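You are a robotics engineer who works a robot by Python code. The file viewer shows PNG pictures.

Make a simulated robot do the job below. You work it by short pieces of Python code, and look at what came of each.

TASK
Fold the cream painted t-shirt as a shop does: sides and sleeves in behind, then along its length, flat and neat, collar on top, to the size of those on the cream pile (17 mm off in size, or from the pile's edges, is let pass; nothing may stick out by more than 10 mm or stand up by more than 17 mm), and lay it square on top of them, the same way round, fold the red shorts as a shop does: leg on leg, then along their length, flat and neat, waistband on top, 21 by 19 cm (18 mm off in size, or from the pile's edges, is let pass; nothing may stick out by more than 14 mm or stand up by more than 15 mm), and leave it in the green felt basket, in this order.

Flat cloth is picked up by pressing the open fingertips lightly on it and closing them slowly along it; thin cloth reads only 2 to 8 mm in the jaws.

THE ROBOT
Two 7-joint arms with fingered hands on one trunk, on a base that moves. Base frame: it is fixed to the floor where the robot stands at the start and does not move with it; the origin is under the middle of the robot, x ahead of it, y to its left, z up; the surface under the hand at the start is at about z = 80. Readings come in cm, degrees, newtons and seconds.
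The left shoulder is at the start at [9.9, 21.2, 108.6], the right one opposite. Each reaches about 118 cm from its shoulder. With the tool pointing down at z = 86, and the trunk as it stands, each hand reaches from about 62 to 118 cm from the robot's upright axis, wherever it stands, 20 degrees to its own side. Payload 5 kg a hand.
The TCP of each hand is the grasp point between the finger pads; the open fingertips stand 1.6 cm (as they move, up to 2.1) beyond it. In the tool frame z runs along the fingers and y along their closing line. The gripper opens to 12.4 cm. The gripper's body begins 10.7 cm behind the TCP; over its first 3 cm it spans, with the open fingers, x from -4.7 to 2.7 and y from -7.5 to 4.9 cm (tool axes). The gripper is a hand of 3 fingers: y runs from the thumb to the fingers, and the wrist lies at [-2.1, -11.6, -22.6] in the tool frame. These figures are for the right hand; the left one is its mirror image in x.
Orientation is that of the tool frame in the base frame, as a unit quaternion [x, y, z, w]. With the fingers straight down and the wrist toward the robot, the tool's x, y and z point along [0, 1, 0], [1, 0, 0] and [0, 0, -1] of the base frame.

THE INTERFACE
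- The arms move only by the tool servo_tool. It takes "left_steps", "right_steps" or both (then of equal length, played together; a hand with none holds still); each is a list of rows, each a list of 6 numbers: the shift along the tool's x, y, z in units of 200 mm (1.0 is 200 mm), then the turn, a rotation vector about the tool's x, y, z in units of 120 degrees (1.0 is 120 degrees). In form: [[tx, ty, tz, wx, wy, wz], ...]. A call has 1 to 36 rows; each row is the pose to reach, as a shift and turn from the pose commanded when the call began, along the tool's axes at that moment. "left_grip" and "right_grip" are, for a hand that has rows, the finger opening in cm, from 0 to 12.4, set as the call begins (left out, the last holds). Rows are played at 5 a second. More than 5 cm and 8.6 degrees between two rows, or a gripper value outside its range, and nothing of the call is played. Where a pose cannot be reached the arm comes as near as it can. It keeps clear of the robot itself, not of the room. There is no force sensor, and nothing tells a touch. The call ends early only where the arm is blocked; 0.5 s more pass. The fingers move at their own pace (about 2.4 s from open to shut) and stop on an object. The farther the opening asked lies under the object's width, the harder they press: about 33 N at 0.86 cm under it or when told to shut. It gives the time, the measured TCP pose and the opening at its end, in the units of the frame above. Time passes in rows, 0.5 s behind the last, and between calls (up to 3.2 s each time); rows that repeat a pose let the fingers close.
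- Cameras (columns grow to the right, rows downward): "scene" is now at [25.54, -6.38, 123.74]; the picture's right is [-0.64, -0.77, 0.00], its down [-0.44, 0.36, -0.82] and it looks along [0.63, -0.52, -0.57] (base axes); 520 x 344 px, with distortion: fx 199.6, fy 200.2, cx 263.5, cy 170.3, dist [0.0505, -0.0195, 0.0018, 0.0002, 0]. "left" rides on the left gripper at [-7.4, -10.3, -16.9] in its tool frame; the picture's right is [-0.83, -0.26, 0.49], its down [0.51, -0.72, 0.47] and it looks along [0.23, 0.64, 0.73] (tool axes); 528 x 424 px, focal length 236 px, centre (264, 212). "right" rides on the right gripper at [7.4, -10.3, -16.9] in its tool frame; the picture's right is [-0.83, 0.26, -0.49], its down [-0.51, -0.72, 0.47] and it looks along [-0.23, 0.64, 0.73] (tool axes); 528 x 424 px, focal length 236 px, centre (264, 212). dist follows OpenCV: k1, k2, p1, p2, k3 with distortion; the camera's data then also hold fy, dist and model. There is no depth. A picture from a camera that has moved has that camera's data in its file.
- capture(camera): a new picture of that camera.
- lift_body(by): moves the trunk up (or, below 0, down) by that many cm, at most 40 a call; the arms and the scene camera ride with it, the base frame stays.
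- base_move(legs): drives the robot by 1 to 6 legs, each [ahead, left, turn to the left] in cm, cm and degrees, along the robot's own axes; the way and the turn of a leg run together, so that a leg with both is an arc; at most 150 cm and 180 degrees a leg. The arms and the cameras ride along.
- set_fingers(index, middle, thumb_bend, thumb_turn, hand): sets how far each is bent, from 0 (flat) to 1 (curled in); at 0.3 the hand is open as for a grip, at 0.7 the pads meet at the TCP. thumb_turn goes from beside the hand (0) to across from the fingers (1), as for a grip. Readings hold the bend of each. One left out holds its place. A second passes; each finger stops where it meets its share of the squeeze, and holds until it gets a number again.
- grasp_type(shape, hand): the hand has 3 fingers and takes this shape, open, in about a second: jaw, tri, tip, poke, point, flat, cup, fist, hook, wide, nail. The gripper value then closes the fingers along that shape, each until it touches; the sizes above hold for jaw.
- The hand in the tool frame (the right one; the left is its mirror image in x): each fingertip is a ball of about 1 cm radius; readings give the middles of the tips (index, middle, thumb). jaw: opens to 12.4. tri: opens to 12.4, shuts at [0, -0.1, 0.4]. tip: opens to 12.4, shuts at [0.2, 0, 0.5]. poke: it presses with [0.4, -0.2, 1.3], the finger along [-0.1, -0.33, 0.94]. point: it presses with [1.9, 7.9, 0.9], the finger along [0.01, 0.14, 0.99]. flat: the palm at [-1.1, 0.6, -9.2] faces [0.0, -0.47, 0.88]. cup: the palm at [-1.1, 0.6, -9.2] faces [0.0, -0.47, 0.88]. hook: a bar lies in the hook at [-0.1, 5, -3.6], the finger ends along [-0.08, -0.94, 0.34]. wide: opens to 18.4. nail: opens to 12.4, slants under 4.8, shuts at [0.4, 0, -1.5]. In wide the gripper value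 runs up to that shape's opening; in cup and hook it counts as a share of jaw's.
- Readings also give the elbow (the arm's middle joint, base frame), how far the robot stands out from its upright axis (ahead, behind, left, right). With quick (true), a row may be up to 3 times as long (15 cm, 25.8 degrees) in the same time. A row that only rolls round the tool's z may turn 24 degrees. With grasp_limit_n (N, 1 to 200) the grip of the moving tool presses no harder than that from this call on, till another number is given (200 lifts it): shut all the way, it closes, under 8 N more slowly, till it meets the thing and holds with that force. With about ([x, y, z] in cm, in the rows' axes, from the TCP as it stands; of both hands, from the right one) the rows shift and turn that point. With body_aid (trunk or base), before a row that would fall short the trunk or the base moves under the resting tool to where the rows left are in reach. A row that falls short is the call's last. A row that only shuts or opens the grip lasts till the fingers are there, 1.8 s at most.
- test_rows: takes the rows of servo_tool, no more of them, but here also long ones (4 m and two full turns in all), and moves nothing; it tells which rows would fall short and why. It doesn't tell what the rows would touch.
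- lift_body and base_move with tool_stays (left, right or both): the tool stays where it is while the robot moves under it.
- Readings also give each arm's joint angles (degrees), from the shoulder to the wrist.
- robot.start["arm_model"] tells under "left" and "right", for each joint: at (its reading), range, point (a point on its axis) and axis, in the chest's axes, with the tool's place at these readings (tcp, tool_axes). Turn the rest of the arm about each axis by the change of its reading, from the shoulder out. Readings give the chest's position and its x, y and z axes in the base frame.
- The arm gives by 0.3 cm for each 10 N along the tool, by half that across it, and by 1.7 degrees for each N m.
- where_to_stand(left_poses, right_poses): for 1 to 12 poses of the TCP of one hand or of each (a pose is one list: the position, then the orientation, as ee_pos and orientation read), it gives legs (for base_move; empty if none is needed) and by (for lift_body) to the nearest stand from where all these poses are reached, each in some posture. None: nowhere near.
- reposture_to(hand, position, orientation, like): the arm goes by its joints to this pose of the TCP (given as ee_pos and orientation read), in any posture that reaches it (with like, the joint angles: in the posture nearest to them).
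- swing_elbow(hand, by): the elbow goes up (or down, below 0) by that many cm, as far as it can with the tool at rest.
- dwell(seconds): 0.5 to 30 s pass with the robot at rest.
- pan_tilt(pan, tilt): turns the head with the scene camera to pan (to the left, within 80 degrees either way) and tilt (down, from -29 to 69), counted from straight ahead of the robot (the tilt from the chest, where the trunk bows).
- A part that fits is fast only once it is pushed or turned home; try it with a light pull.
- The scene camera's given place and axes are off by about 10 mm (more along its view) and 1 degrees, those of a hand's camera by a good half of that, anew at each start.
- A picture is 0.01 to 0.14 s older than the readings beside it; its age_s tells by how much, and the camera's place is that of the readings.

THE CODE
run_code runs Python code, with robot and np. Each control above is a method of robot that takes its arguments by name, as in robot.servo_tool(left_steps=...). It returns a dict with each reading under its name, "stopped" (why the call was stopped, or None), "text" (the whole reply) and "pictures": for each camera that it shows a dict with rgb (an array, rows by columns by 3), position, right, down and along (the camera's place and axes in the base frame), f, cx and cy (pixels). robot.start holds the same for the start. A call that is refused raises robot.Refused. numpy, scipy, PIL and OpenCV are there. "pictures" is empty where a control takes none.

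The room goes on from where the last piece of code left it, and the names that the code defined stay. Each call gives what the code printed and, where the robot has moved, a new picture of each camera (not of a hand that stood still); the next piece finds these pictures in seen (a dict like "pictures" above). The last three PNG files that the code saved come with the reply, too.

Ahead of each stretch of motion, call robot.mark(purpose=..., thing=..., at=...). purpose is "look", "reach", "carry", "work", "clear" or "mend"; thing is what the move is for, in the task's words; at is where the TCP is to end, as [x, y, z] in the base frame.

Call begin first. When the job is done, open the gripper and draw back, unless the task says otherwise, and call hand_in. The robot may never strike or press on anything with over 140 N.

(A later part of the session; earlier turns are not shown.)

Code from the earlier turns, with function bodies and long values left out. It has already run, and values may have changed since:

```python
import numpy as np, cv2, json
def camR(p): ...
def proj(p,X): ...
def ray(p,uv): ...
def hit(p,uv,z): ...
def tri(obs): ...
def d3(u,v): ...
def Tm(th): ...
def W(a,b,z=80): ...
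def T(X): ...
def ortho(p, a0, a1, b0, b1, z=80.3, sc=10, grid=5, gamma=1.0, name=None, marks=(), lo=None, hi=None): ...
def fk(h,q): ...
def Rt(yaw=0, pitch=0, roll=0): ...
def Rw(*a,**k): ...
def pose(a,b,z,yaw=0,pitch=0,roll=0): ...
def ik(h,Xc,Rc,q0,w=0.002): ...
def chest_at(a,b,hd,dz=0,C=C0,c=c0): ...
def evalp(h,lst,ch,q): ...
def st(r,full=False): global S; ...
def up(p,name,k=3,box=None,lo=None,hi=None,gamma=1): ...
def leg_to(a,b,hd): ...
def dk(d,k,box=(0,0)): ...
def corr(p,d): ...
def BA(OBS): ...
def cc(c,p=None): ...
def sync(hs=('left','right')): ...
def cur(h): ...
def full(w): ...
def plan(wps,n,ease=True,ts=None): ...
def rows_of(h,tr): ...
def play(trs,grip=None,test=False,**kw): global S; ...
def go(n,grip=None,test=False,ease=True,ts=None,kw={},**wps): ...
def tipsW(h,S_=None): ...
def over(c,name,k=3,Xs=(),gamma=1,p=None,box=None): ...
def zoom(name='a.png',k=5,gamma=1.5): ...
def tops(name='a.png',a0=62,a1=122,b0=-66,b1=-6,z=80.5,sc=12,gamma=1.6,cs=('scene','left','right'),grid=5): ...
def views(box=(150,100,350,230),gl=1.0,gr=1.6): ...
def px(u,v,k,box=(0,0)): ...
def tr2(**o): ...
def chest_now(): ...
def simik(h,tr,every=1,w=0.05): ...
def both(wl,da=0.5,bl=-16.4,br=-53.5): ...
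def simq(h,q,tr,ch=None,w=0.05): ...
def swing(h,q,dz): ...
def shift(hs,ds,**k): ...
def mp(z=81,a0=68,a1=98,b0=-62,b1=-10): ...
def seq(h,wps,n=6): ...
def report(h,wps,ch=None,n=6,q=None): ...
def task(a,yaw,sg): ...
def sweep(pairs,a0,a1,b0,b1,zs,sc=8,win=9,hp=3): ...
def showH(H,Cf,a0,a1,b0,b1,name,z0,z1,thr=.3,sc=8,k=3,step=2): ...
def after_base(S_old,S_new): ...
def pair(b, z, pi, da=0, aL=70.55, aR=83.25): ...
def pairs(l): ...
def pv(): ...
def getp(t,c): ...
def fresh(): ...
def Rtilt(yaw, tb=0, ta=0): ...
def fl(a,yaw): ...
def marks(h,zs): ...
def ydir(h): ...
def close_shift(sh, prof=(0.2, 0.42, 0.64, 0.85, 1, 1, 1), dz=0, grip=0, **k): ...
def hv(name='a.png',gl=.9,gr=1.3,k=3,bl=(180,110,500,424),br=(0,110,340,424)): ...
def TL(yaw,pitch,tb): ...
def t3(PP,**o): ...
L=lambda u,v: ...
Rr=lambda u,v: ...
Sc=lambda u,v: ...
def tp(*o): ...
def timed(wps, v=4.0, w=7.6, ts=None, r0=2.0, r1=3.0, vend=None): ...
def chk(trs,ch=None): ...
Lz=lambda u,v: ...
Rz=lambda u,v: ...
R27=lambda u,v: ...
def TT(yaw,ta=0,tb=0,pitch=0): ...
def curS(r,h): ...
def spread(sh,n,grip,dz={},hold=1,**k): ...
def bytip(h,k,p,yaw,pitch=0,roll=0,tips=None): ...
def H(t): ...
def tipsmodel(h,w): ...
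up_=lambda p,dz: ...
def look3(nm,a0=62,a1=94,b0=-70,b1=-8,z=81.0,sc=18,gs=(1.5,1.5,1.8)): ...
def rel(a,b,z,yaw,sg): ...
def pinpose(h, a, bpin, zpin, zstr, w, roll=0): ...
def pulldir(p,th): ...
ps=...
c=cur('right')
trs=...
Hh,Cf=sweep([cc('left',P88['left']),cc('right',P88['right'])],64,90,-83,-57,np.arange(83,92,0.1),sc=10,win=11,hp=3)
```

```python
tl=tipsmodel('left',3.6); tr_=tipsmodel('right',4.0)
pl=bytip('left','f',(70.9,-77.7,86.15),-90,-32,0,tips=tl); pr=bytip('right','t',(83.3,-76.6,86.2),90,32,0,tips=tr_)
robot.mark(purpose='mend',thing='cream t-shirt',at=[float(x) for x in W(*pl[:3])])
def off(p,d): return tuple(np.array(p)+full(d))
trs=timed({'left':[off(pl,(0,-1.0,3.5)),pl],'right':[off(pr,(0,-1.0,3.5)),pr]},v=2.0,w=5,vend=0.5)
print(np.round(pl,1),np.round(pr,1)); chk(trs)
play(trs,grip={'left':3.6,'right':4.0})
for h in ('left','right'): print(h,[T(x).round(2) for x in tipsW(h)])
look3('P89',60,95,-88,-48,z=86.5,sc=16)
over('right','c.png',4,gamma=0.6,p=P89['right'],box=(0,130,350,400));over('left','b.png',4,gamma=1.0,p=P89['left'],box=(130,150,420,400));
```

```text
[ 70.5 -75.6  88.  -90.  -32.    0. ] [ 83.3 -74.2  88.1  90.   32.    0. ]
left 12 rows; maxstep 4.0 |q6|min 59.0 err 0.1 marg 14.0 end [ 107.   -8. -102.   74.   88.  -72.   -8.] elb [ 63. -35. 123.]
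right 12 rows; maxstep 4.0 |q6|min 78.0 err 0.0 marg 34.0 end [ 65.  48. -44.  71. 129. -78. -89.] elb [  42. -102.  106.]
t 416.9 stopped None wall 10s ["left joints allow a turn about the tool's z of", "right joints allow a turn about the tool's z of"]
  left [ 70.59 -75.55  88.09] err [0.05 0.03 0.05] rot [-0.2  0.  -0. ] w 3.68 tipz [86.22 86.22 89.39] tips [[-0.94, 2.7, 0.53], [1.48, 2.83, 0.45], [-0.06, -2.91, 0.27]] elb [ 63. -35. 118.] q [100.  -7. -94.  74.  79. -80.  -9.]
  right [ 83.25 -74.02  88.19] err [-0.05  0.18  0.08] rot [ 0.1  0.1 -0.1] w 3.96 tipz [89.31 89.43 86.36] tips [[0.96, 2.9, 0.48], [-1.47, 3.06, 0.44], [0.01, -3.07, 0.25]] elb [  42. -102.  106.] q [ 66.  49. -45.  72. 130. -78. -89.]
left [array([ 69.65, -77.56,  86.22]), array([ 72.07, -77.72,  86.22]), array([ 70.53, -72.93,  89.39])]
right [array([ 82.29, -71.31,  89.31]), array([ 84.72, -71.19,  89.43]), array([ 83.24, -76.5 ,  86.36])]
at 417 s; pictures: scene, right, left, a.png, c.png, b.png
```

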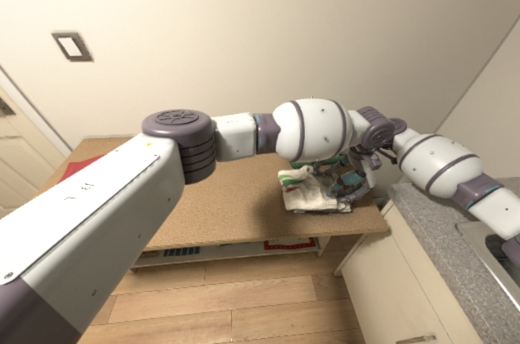

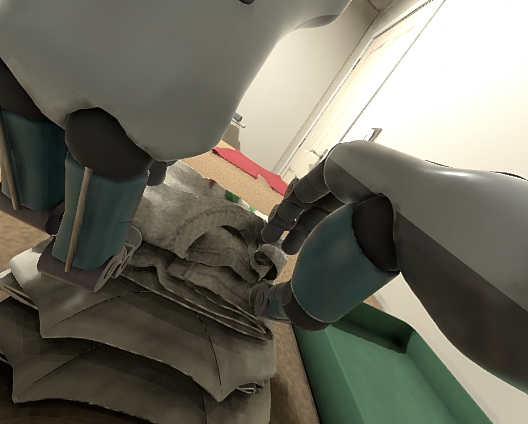

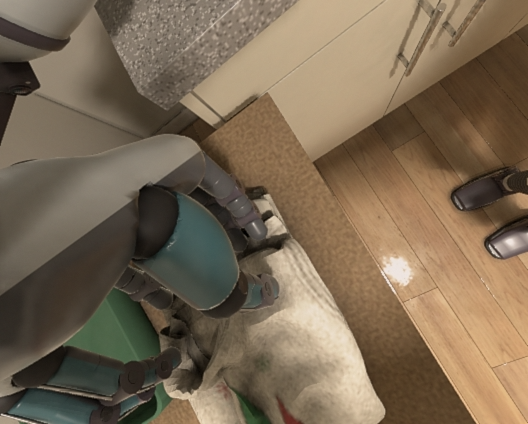

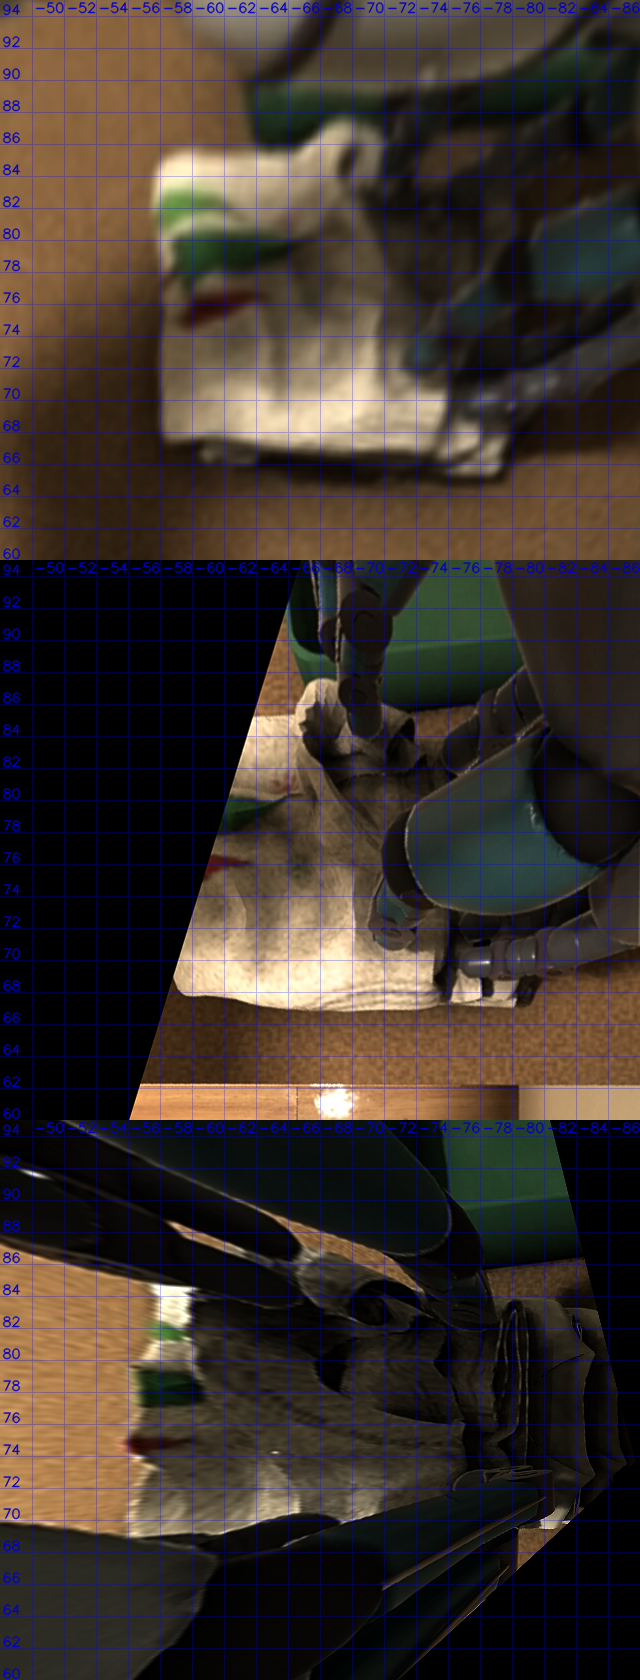

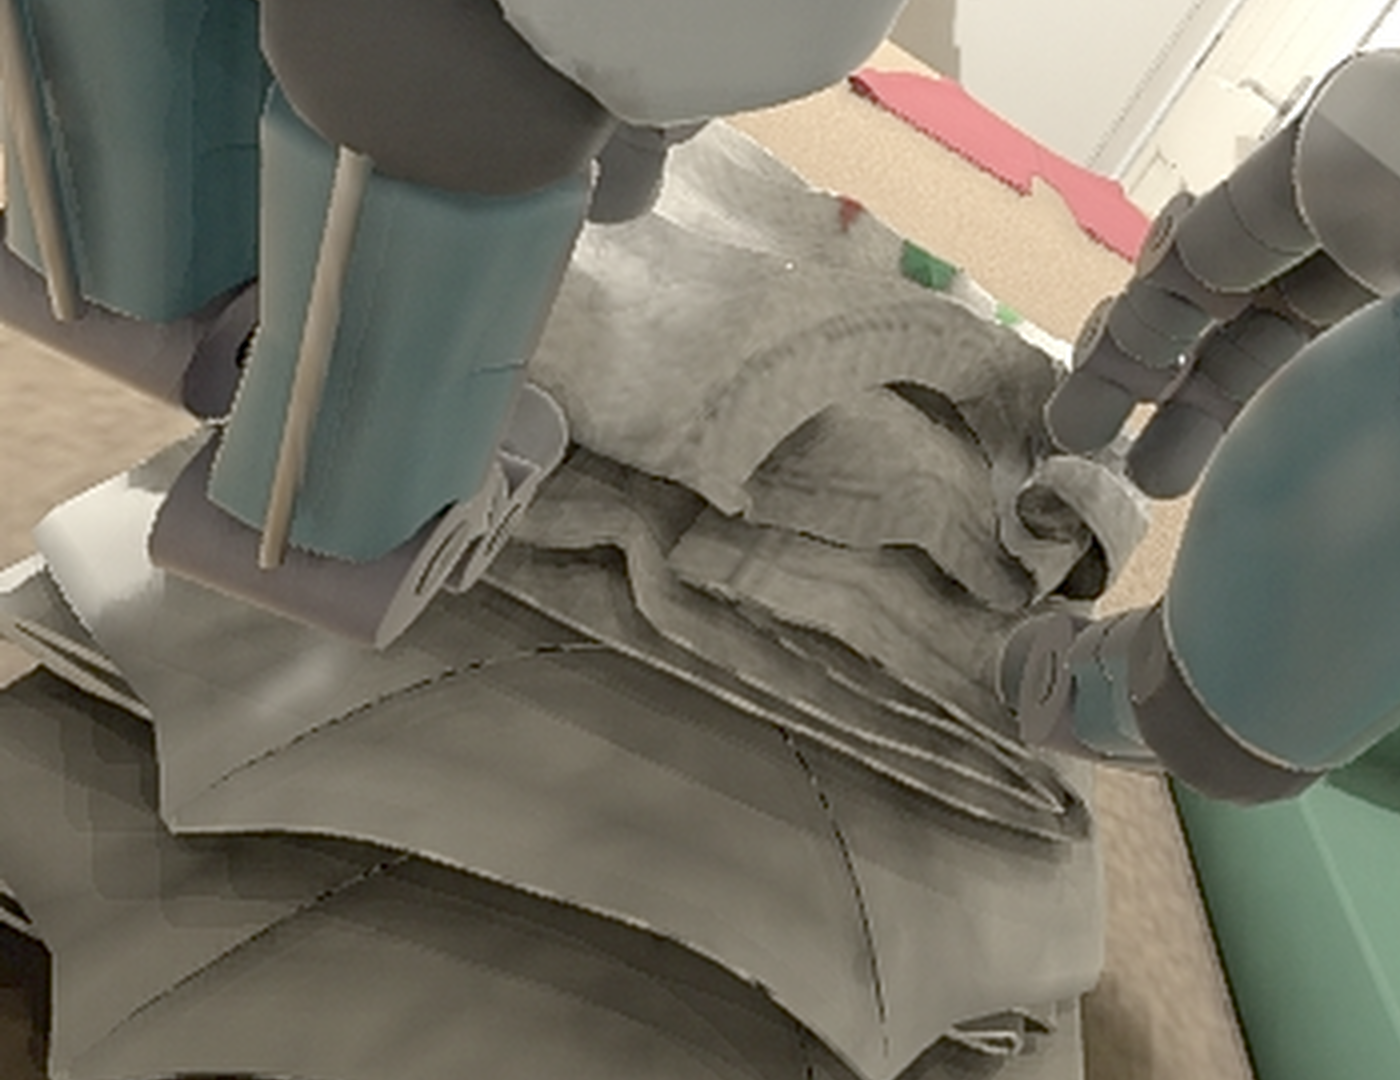

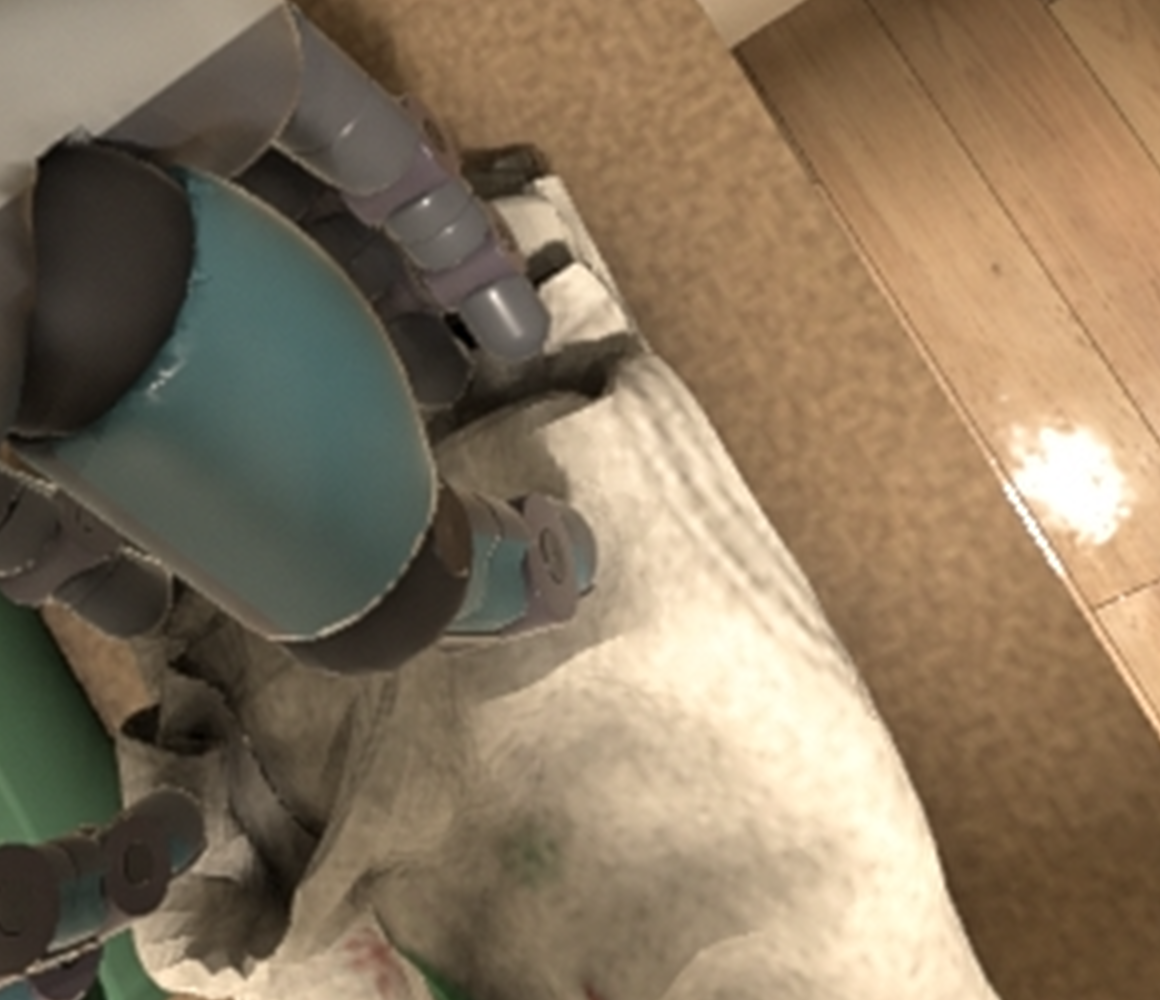

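```python
rl=[bytip('left','f',(70.9,b,z),-90,-32,0,tips=tl) for b,z in [(-77.2,86.05),(-76.4,86.0),(-75.6,86.0),(-75.0,86.05),(-74.8,86.1)]]
rr=[bytip('right','t',(a,b,z),90,32,0,tips=tr_) for a,b,z in [(83.0,-76.2,85.95),(82.7,-75.4,85.85),(82.5,-74.5,85.85),(82.4,-73.8,85.9),(82.4,-73.5,85.95)]]
play({'left':np.array(rl),'right':np.array(rr)})
for h in ('left','right'): print(h,[T(x).round(2) for x in tipsW(h)])
fresh(); P90={k:dict(v) for k,v in seen.items()}
over('right','c.png',4,gamma=0.6,p=P90['right'],box=(0,130,350,400));over('left','b.png',4,gamma=1.0,p=P90['left'],box=(130,150,420,400));
```

```text
t 418.3 stopped None wall 17s ["left joints allow a turn about the tool's z of", "right joints allow a turn about the tool's z of"]
  left [ 70.59 -72.54  88.05] err [0.05 0.14 0.06] rot [-0.3  0.1 -0. ] w 3.68 tipz [86.18 86.27 89.35] tips [[-0.94, 2.7, 0.53], [1.54, 2.81, 0.36], [-0.06, -2.91, 0.27]] elb [ 63. -32. 118.] q [100.  -3. -93.  78.  79. -80.  -8.]
  right [ 82.31 -71.08  87.85] err [-0.09  0.01 -0.01] rot [ 0.1  0.1 -0.1] w 3.94 tipz [88.97 89.09 86.02] tips [[0.96, 2.9, 0.48], [-1.47, 3.06, 0.44], [0.01, -3.07, 0.25]] elb [  41. -102.  105.] q [ 64.  48. -45.  76. 129. -74. -87.]
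left [array([ 69.65, -74.56,  86.18]), array([ 72.13, -74.74,  86.27]), array([ 70.53, -69.92,  89.35])]
right [array([ 81.35, -68.37,  88.97]), array([ 83.78, -68.25,  89.09]), array([ 82.3 , -73.56,  86.02])]
at 418 s; pictures: scene, right, left, c.png, b.png
```

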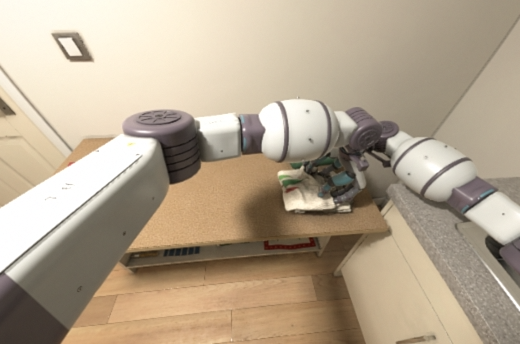

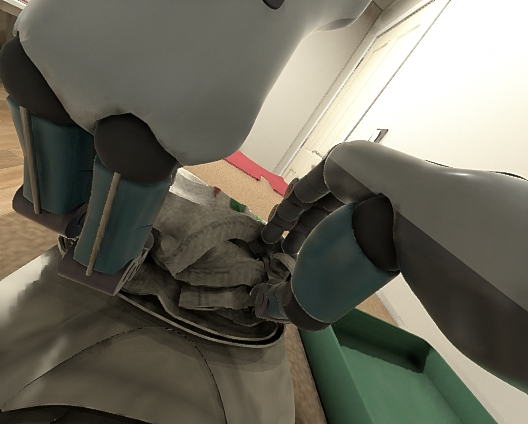

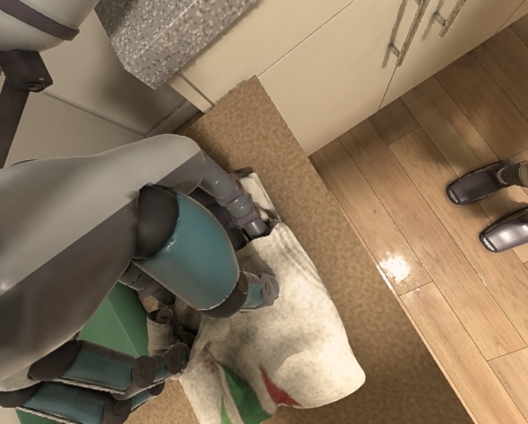

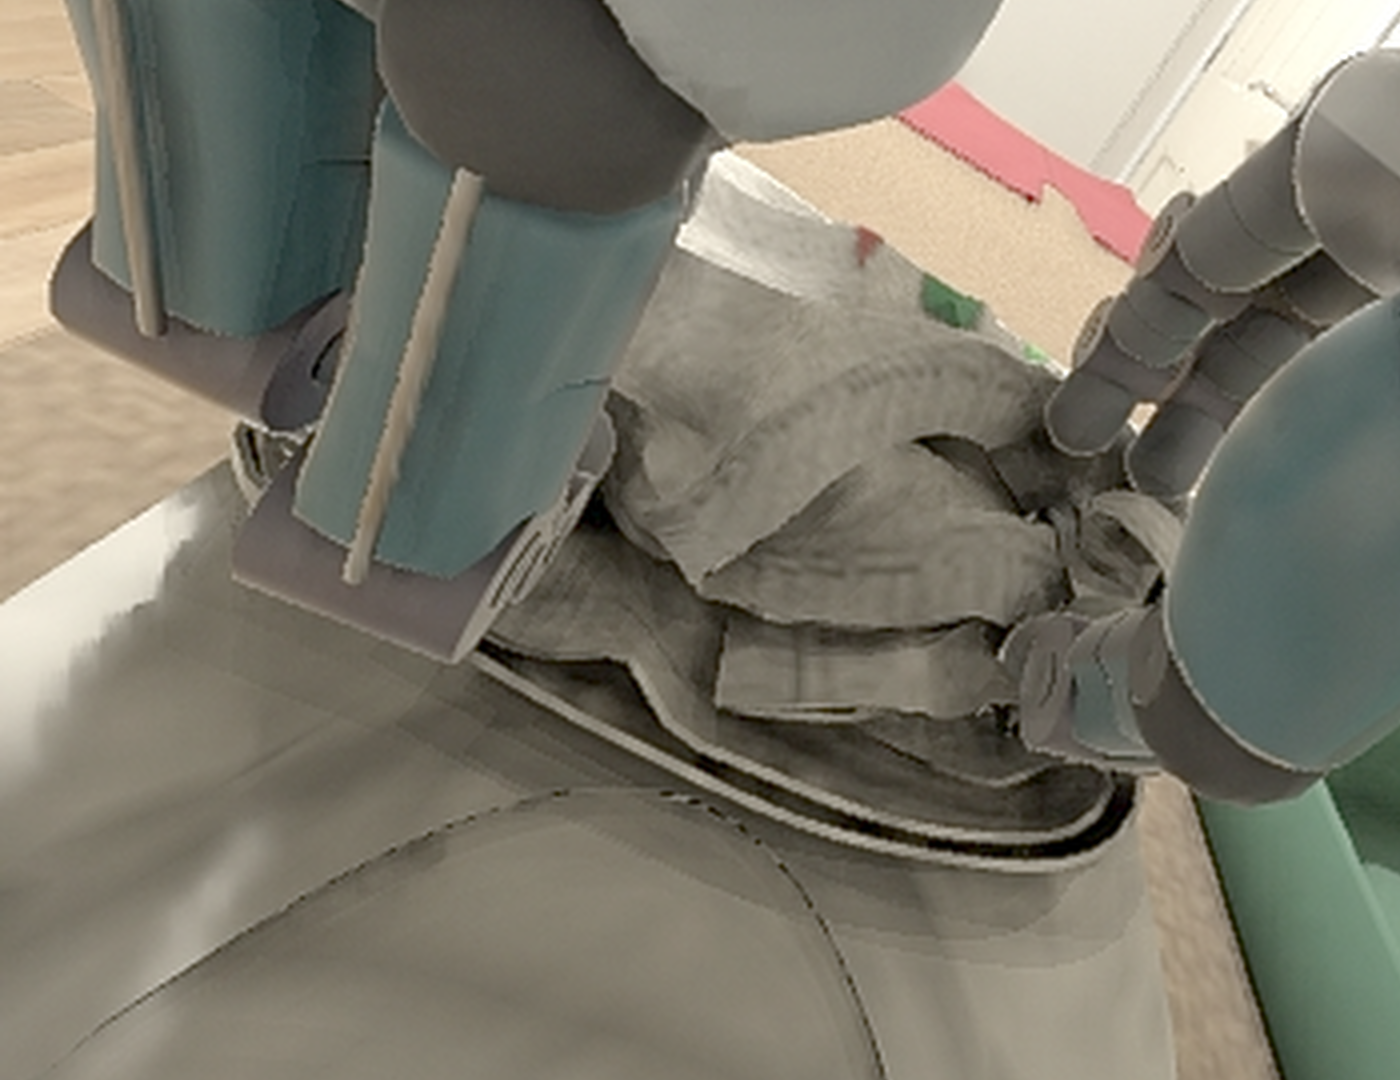

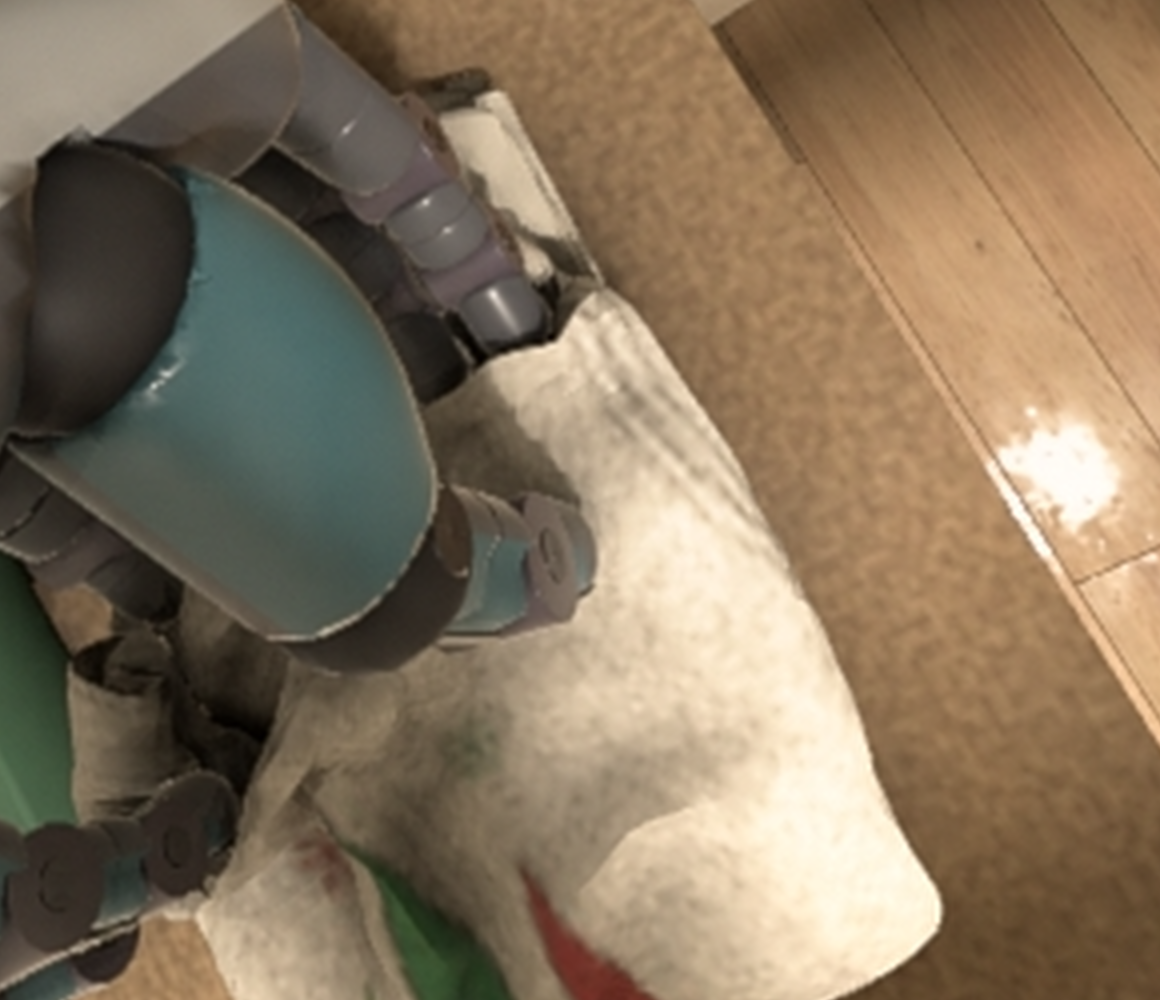

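```python
rl=[bytip('left','f',(70.9,-74.8+0.3*f,86.1+0.55*min(1,f*2)),-90,-32,0,tips=tipsmodel('left',max(0,3.6-1.05*(i+1)))) for i,f in enumerate([.2,.4,.6,.8,1,1,1])]
rr=[bytip('right','t',(82.4,-73.5+0.4*f,85.95+0.6*min(1,f*2)),90,32,0,tips=tipsmodel('right',max(0,4.0-1.05*(i+1)))) for i,f in enumerate([.2,.4,.6,.8,1,1,1])]
play({'left':np.array(rl),'right':np.array(rr)},grip=0,grasp_limit_n=25)
for h in ('left','right'): print(h,[T(x).round(2) for x in tipsW(h)])
fresh(); P91={k:dict(v) for k,v in seen.items()}
over('right','c.png',4,gamma=0.6,p=P91['right'],box=(0,130,350,400));over('left','b.png',4,gamma=1.0,p=P91['left'],box=(130,150,420,400));
```

```text
t 420.2 stopped None wall 24s ["left joints allow a turn about the tool's z of", "right joints allow a turn about the tool's z of"]
  left [ 70.53 -73.96  87.68] err [-0.01 -0.05  0.09] rot [-0.2  0.  -0. ] w 0.03 tipz [86.71 86.84 88.01] tips [[-0.94, 0.83, 0.63], [1.48, 0.76, 0.52], [0.02, -1.19, 0.35]] elb [ 63. -33. 118.] q [100.  -5. -93.  76.  78. -80.  -8.]
  right [ 82.29 -72.4   87.49] err [-0.11 -0.    0.09] rot [-0.   0.1 -0.2] w 0.0 tipz [87.25 87.32 86.28] tips [[0.89, 0.53, 0.61], [-1.59, 0.52, 0.53], [-0.03, -1.41, 0.54]] elb [  41. -102.  105.] q [ 64.  48. -44.  74. 129. -76. -88.]
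left [array([ 69.59, -74.33,  86.71]), array([ 72.01, -74.33,  86.84]), array([ 70.55, -72.76,  88.01])]
right [array([ 81.4 , -71.63,  87.25]), array([ 83.88, -71.67,  87.32]), array([ 82.33, -73.31,  86.28])]
at 420 s; pictures: scene, right, left, c.png, b.png
```

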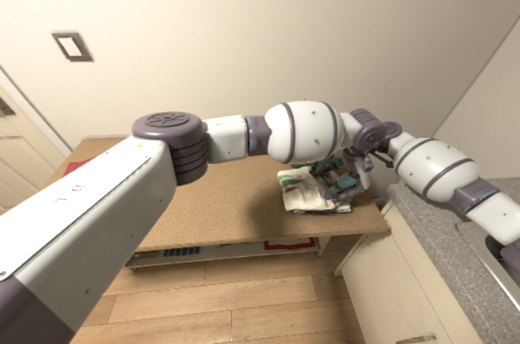

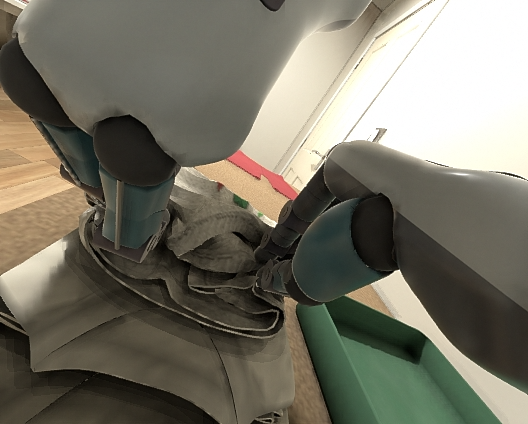

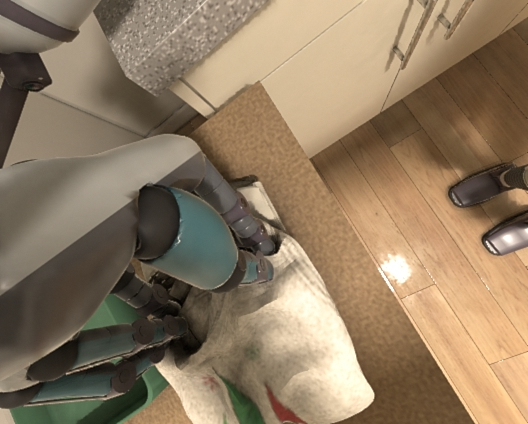

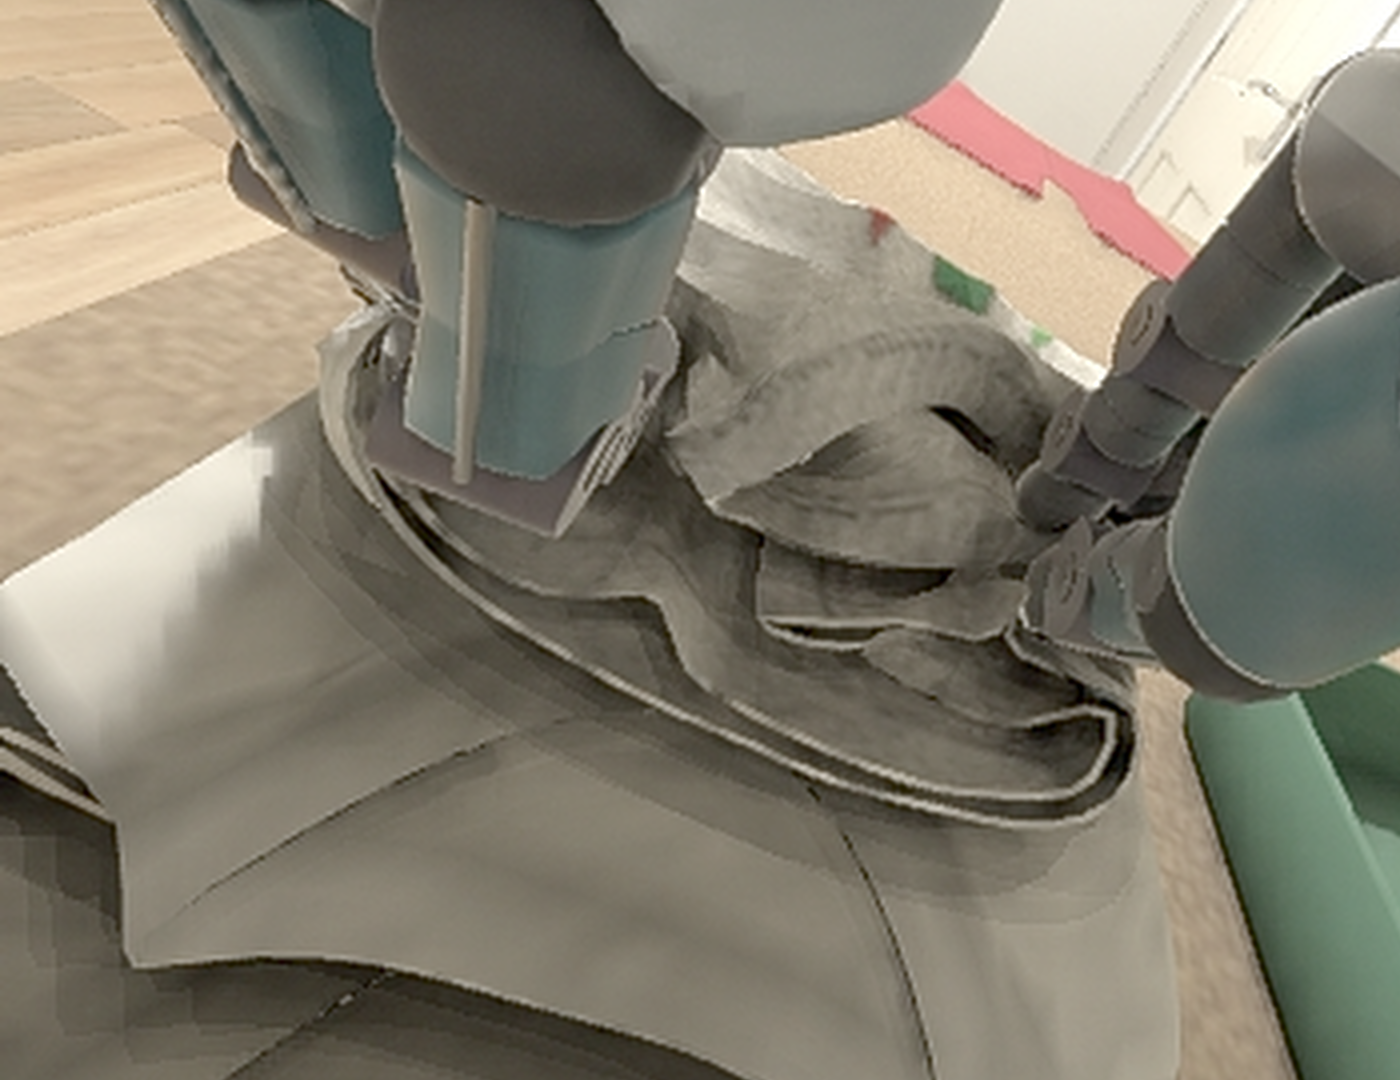

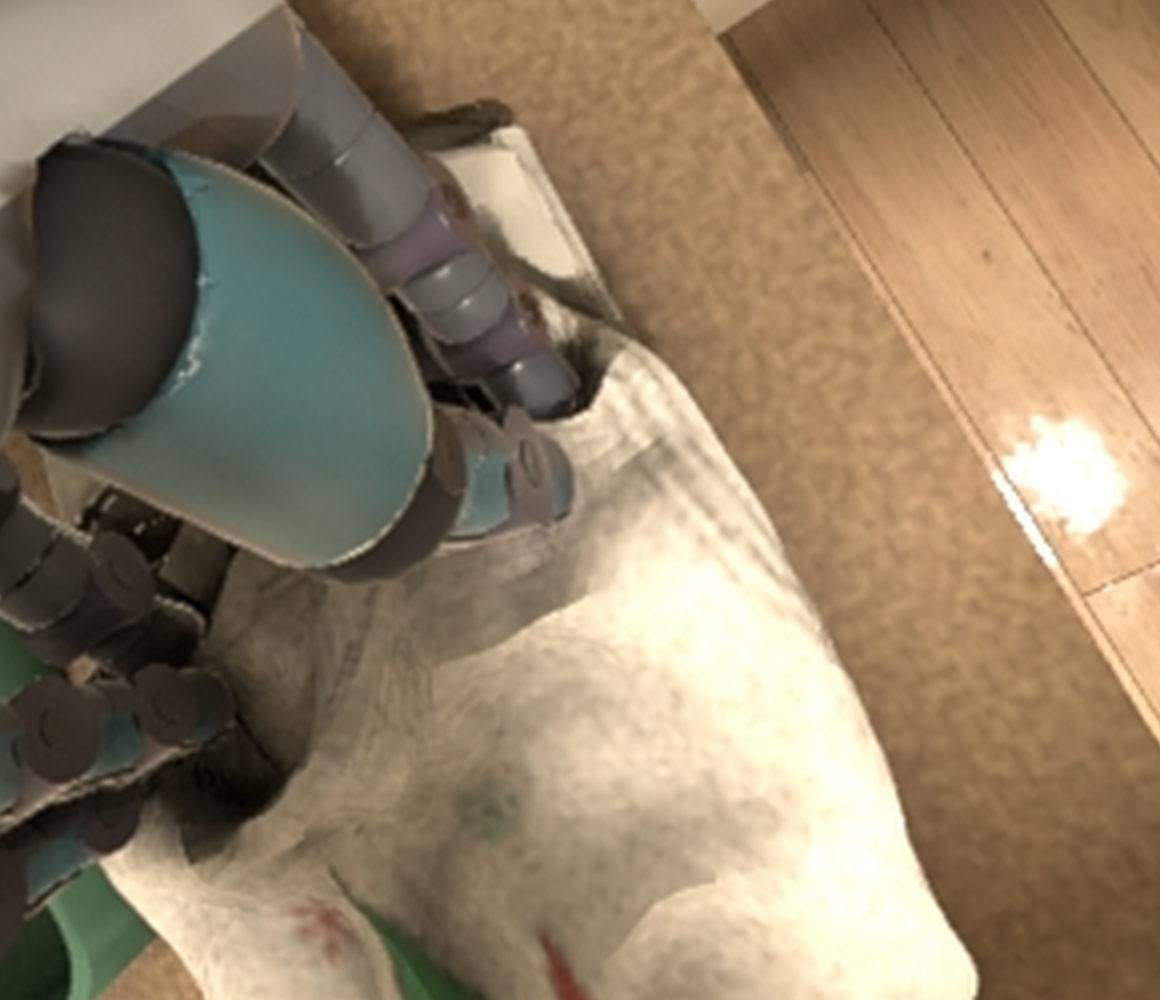

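```python
shift(('left','right'),[(0,-0.1,0.4),(0,-0.4,1.2),(0,-0.8,2.2),(0,-1.1,3.0),(0,-1.2,3.3)])
fresh(); P92={k:dict(v) for k,v in seen.items()}
over('right','c.png',4,gamma=0.6,p=P92['right'],box=(0,130,350,424));over('left','b.png',4,gamma=1.0,p=P92['left'],box=(130,150,420,400));over('scene','a.png',12,gamma=1.0,p=P92['scene'],box=(265,150,375,225));
```

```text
t 422.4 stopped None wall 38s ["left joints allow a turn about the tool's z of", "right joints allow a turn about the tool's z of"]
  left [ 70.52 -75.    90.81] err [-0.02  0.11 -0.08] rot [-0.2  0.1 -0. ] w 0.03 tipz [90.   90.33 90.96] tips [[-1.09, 0.66, 0.54], [1.56, 0.25, 0.41], [-0.14, -0.89, 0.38]] elb [ 63. -34. 120.] q [102.  -6. -92.  76.  80. -81.  -8.]
  right [ 82.38 -73.54  90.76] err [-0.02  0.05  0.06] rot [ 0.1  0.1 -0.2] w 0.0 tipz [90.49 90.56 89.82] tips [[0.87, 0.22, 0.45], [-1.59, 0.3, 0.43], [-0.13, -1.19, 0.37]] elb [  41. -103.  107.] q [ 66.  50. -44.  76. 130. -76. -86.]
at 423 s; pictures: scene, right, left, c.png, b.png, a.png
```

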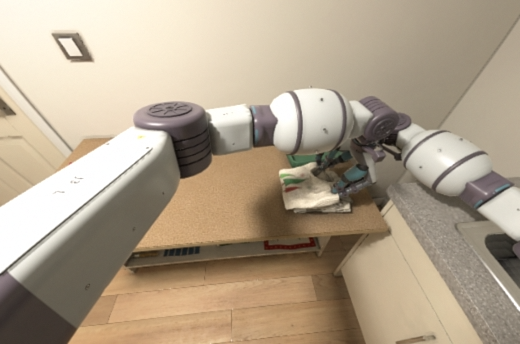

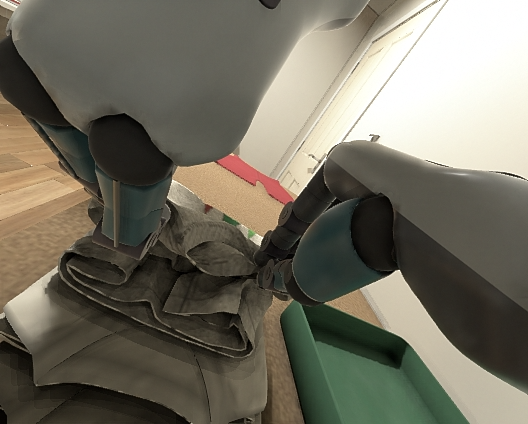

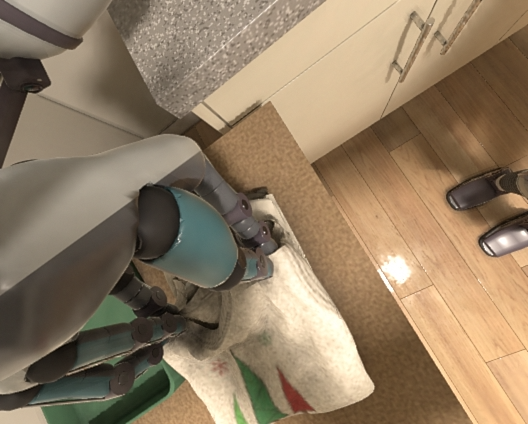

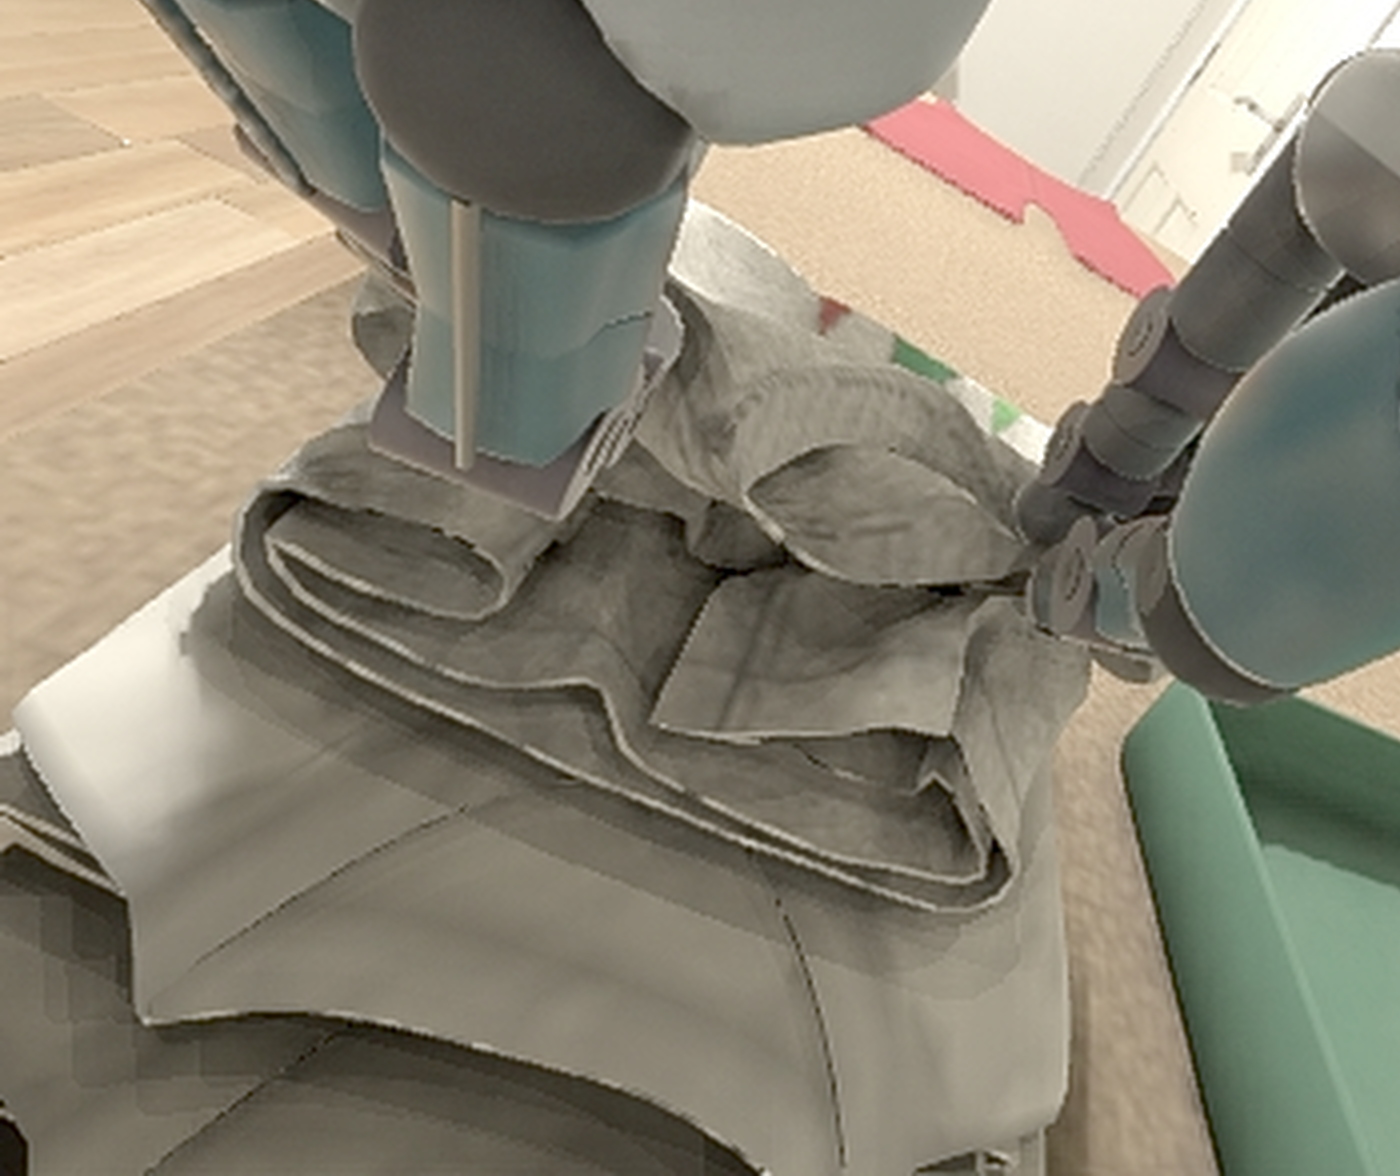

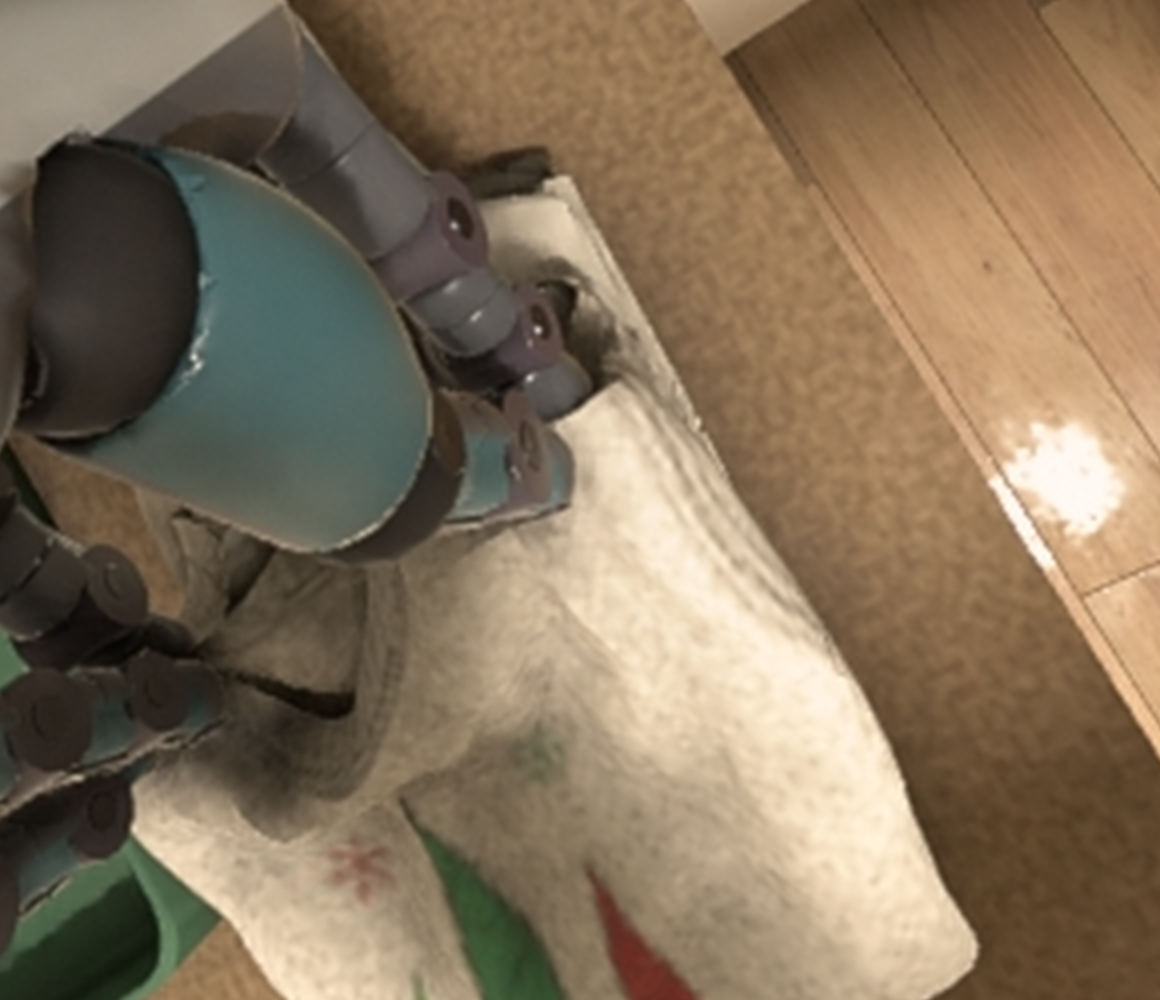

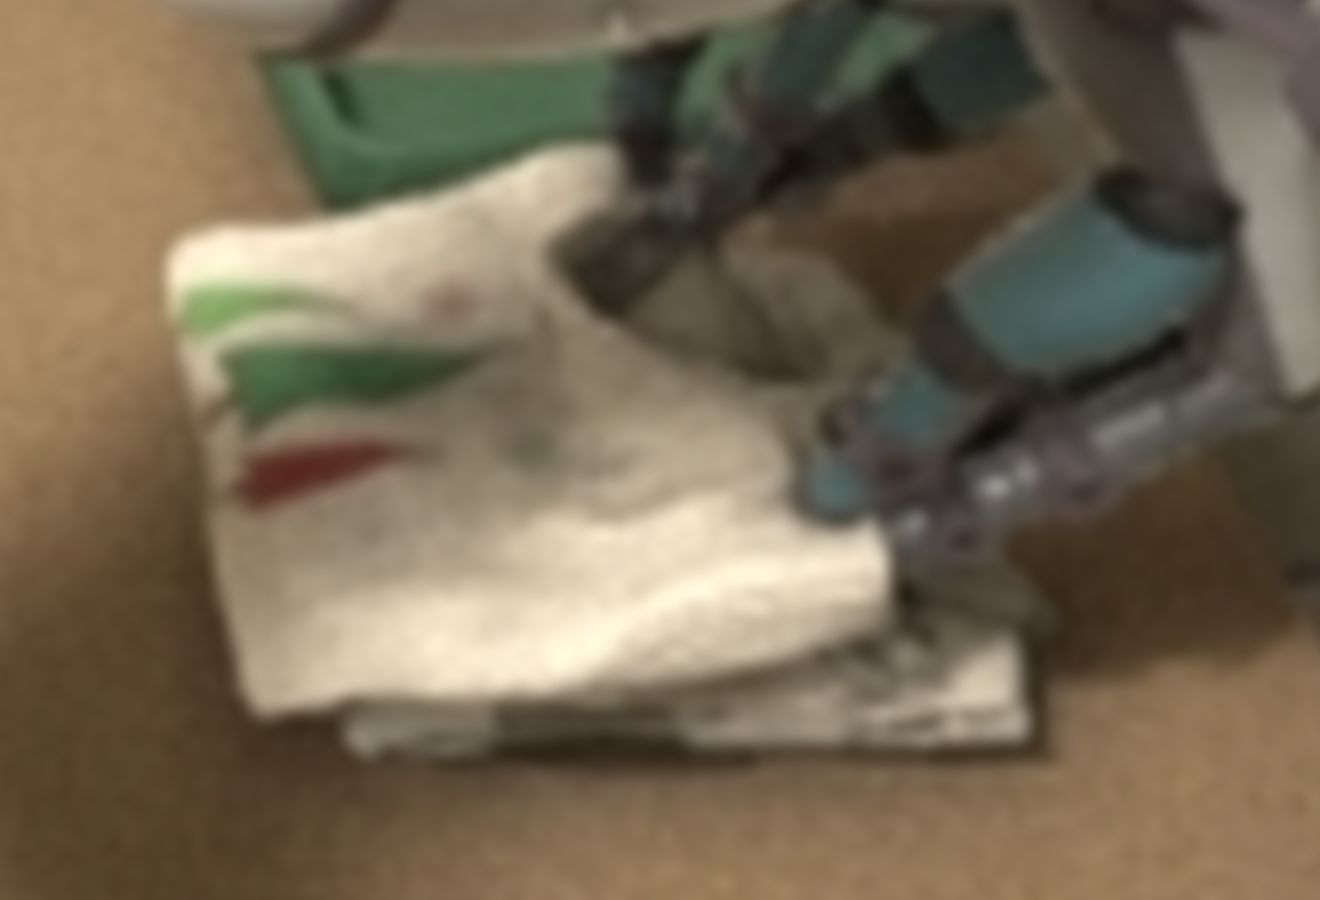

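```python
tt=T(tipsW('right')[2])
rr=[bytip('right','t',(82.4,tt[1]+db,tt[2]+0.05+dz),90,32,0,tips=tipsmodel('right',w)) for w,db,dz in [(0.9,0,0.1),(2,0.1,0.4),(2.8,0.3,0.8),(2.8,0.5,1.1)]]
play({'right':np.array(rr)},grip=2.8)
fresh(); P93={k:dict(v) for k,v in seen.items()}
over('right','c.png',4,gamma=0.6,p=P93['right'],box=(0,130,350,424));over('left','b.png',4,gamma=0.8,p=P93['left'],box=(100,150,420,424));over('scene','a.png',12,gamma=1.0,p=P93['scene'],box=(265,150,375,225));
```

```text
t 423.8 stopped None wall 21s ["right joints allow a turn about the tool's z of"]
  right [ 82.29 -71.94  92.65] err [-0.11  0.02  0.09] rot [ 0.1  0.1 -0.2] w 2.92 tipz [93.53 93.55 91.08] tips [[0.84, 2.42, 0.47], [-1.54, 2.4, 0.44], [0.02, -2.53, 0.27]] elb [  41. -103.  107.] q [ 66.  50. -44.  78. 130. -75. -84.]
at 424 s; pictures: scene, right, c.png, b.png, a.png
```

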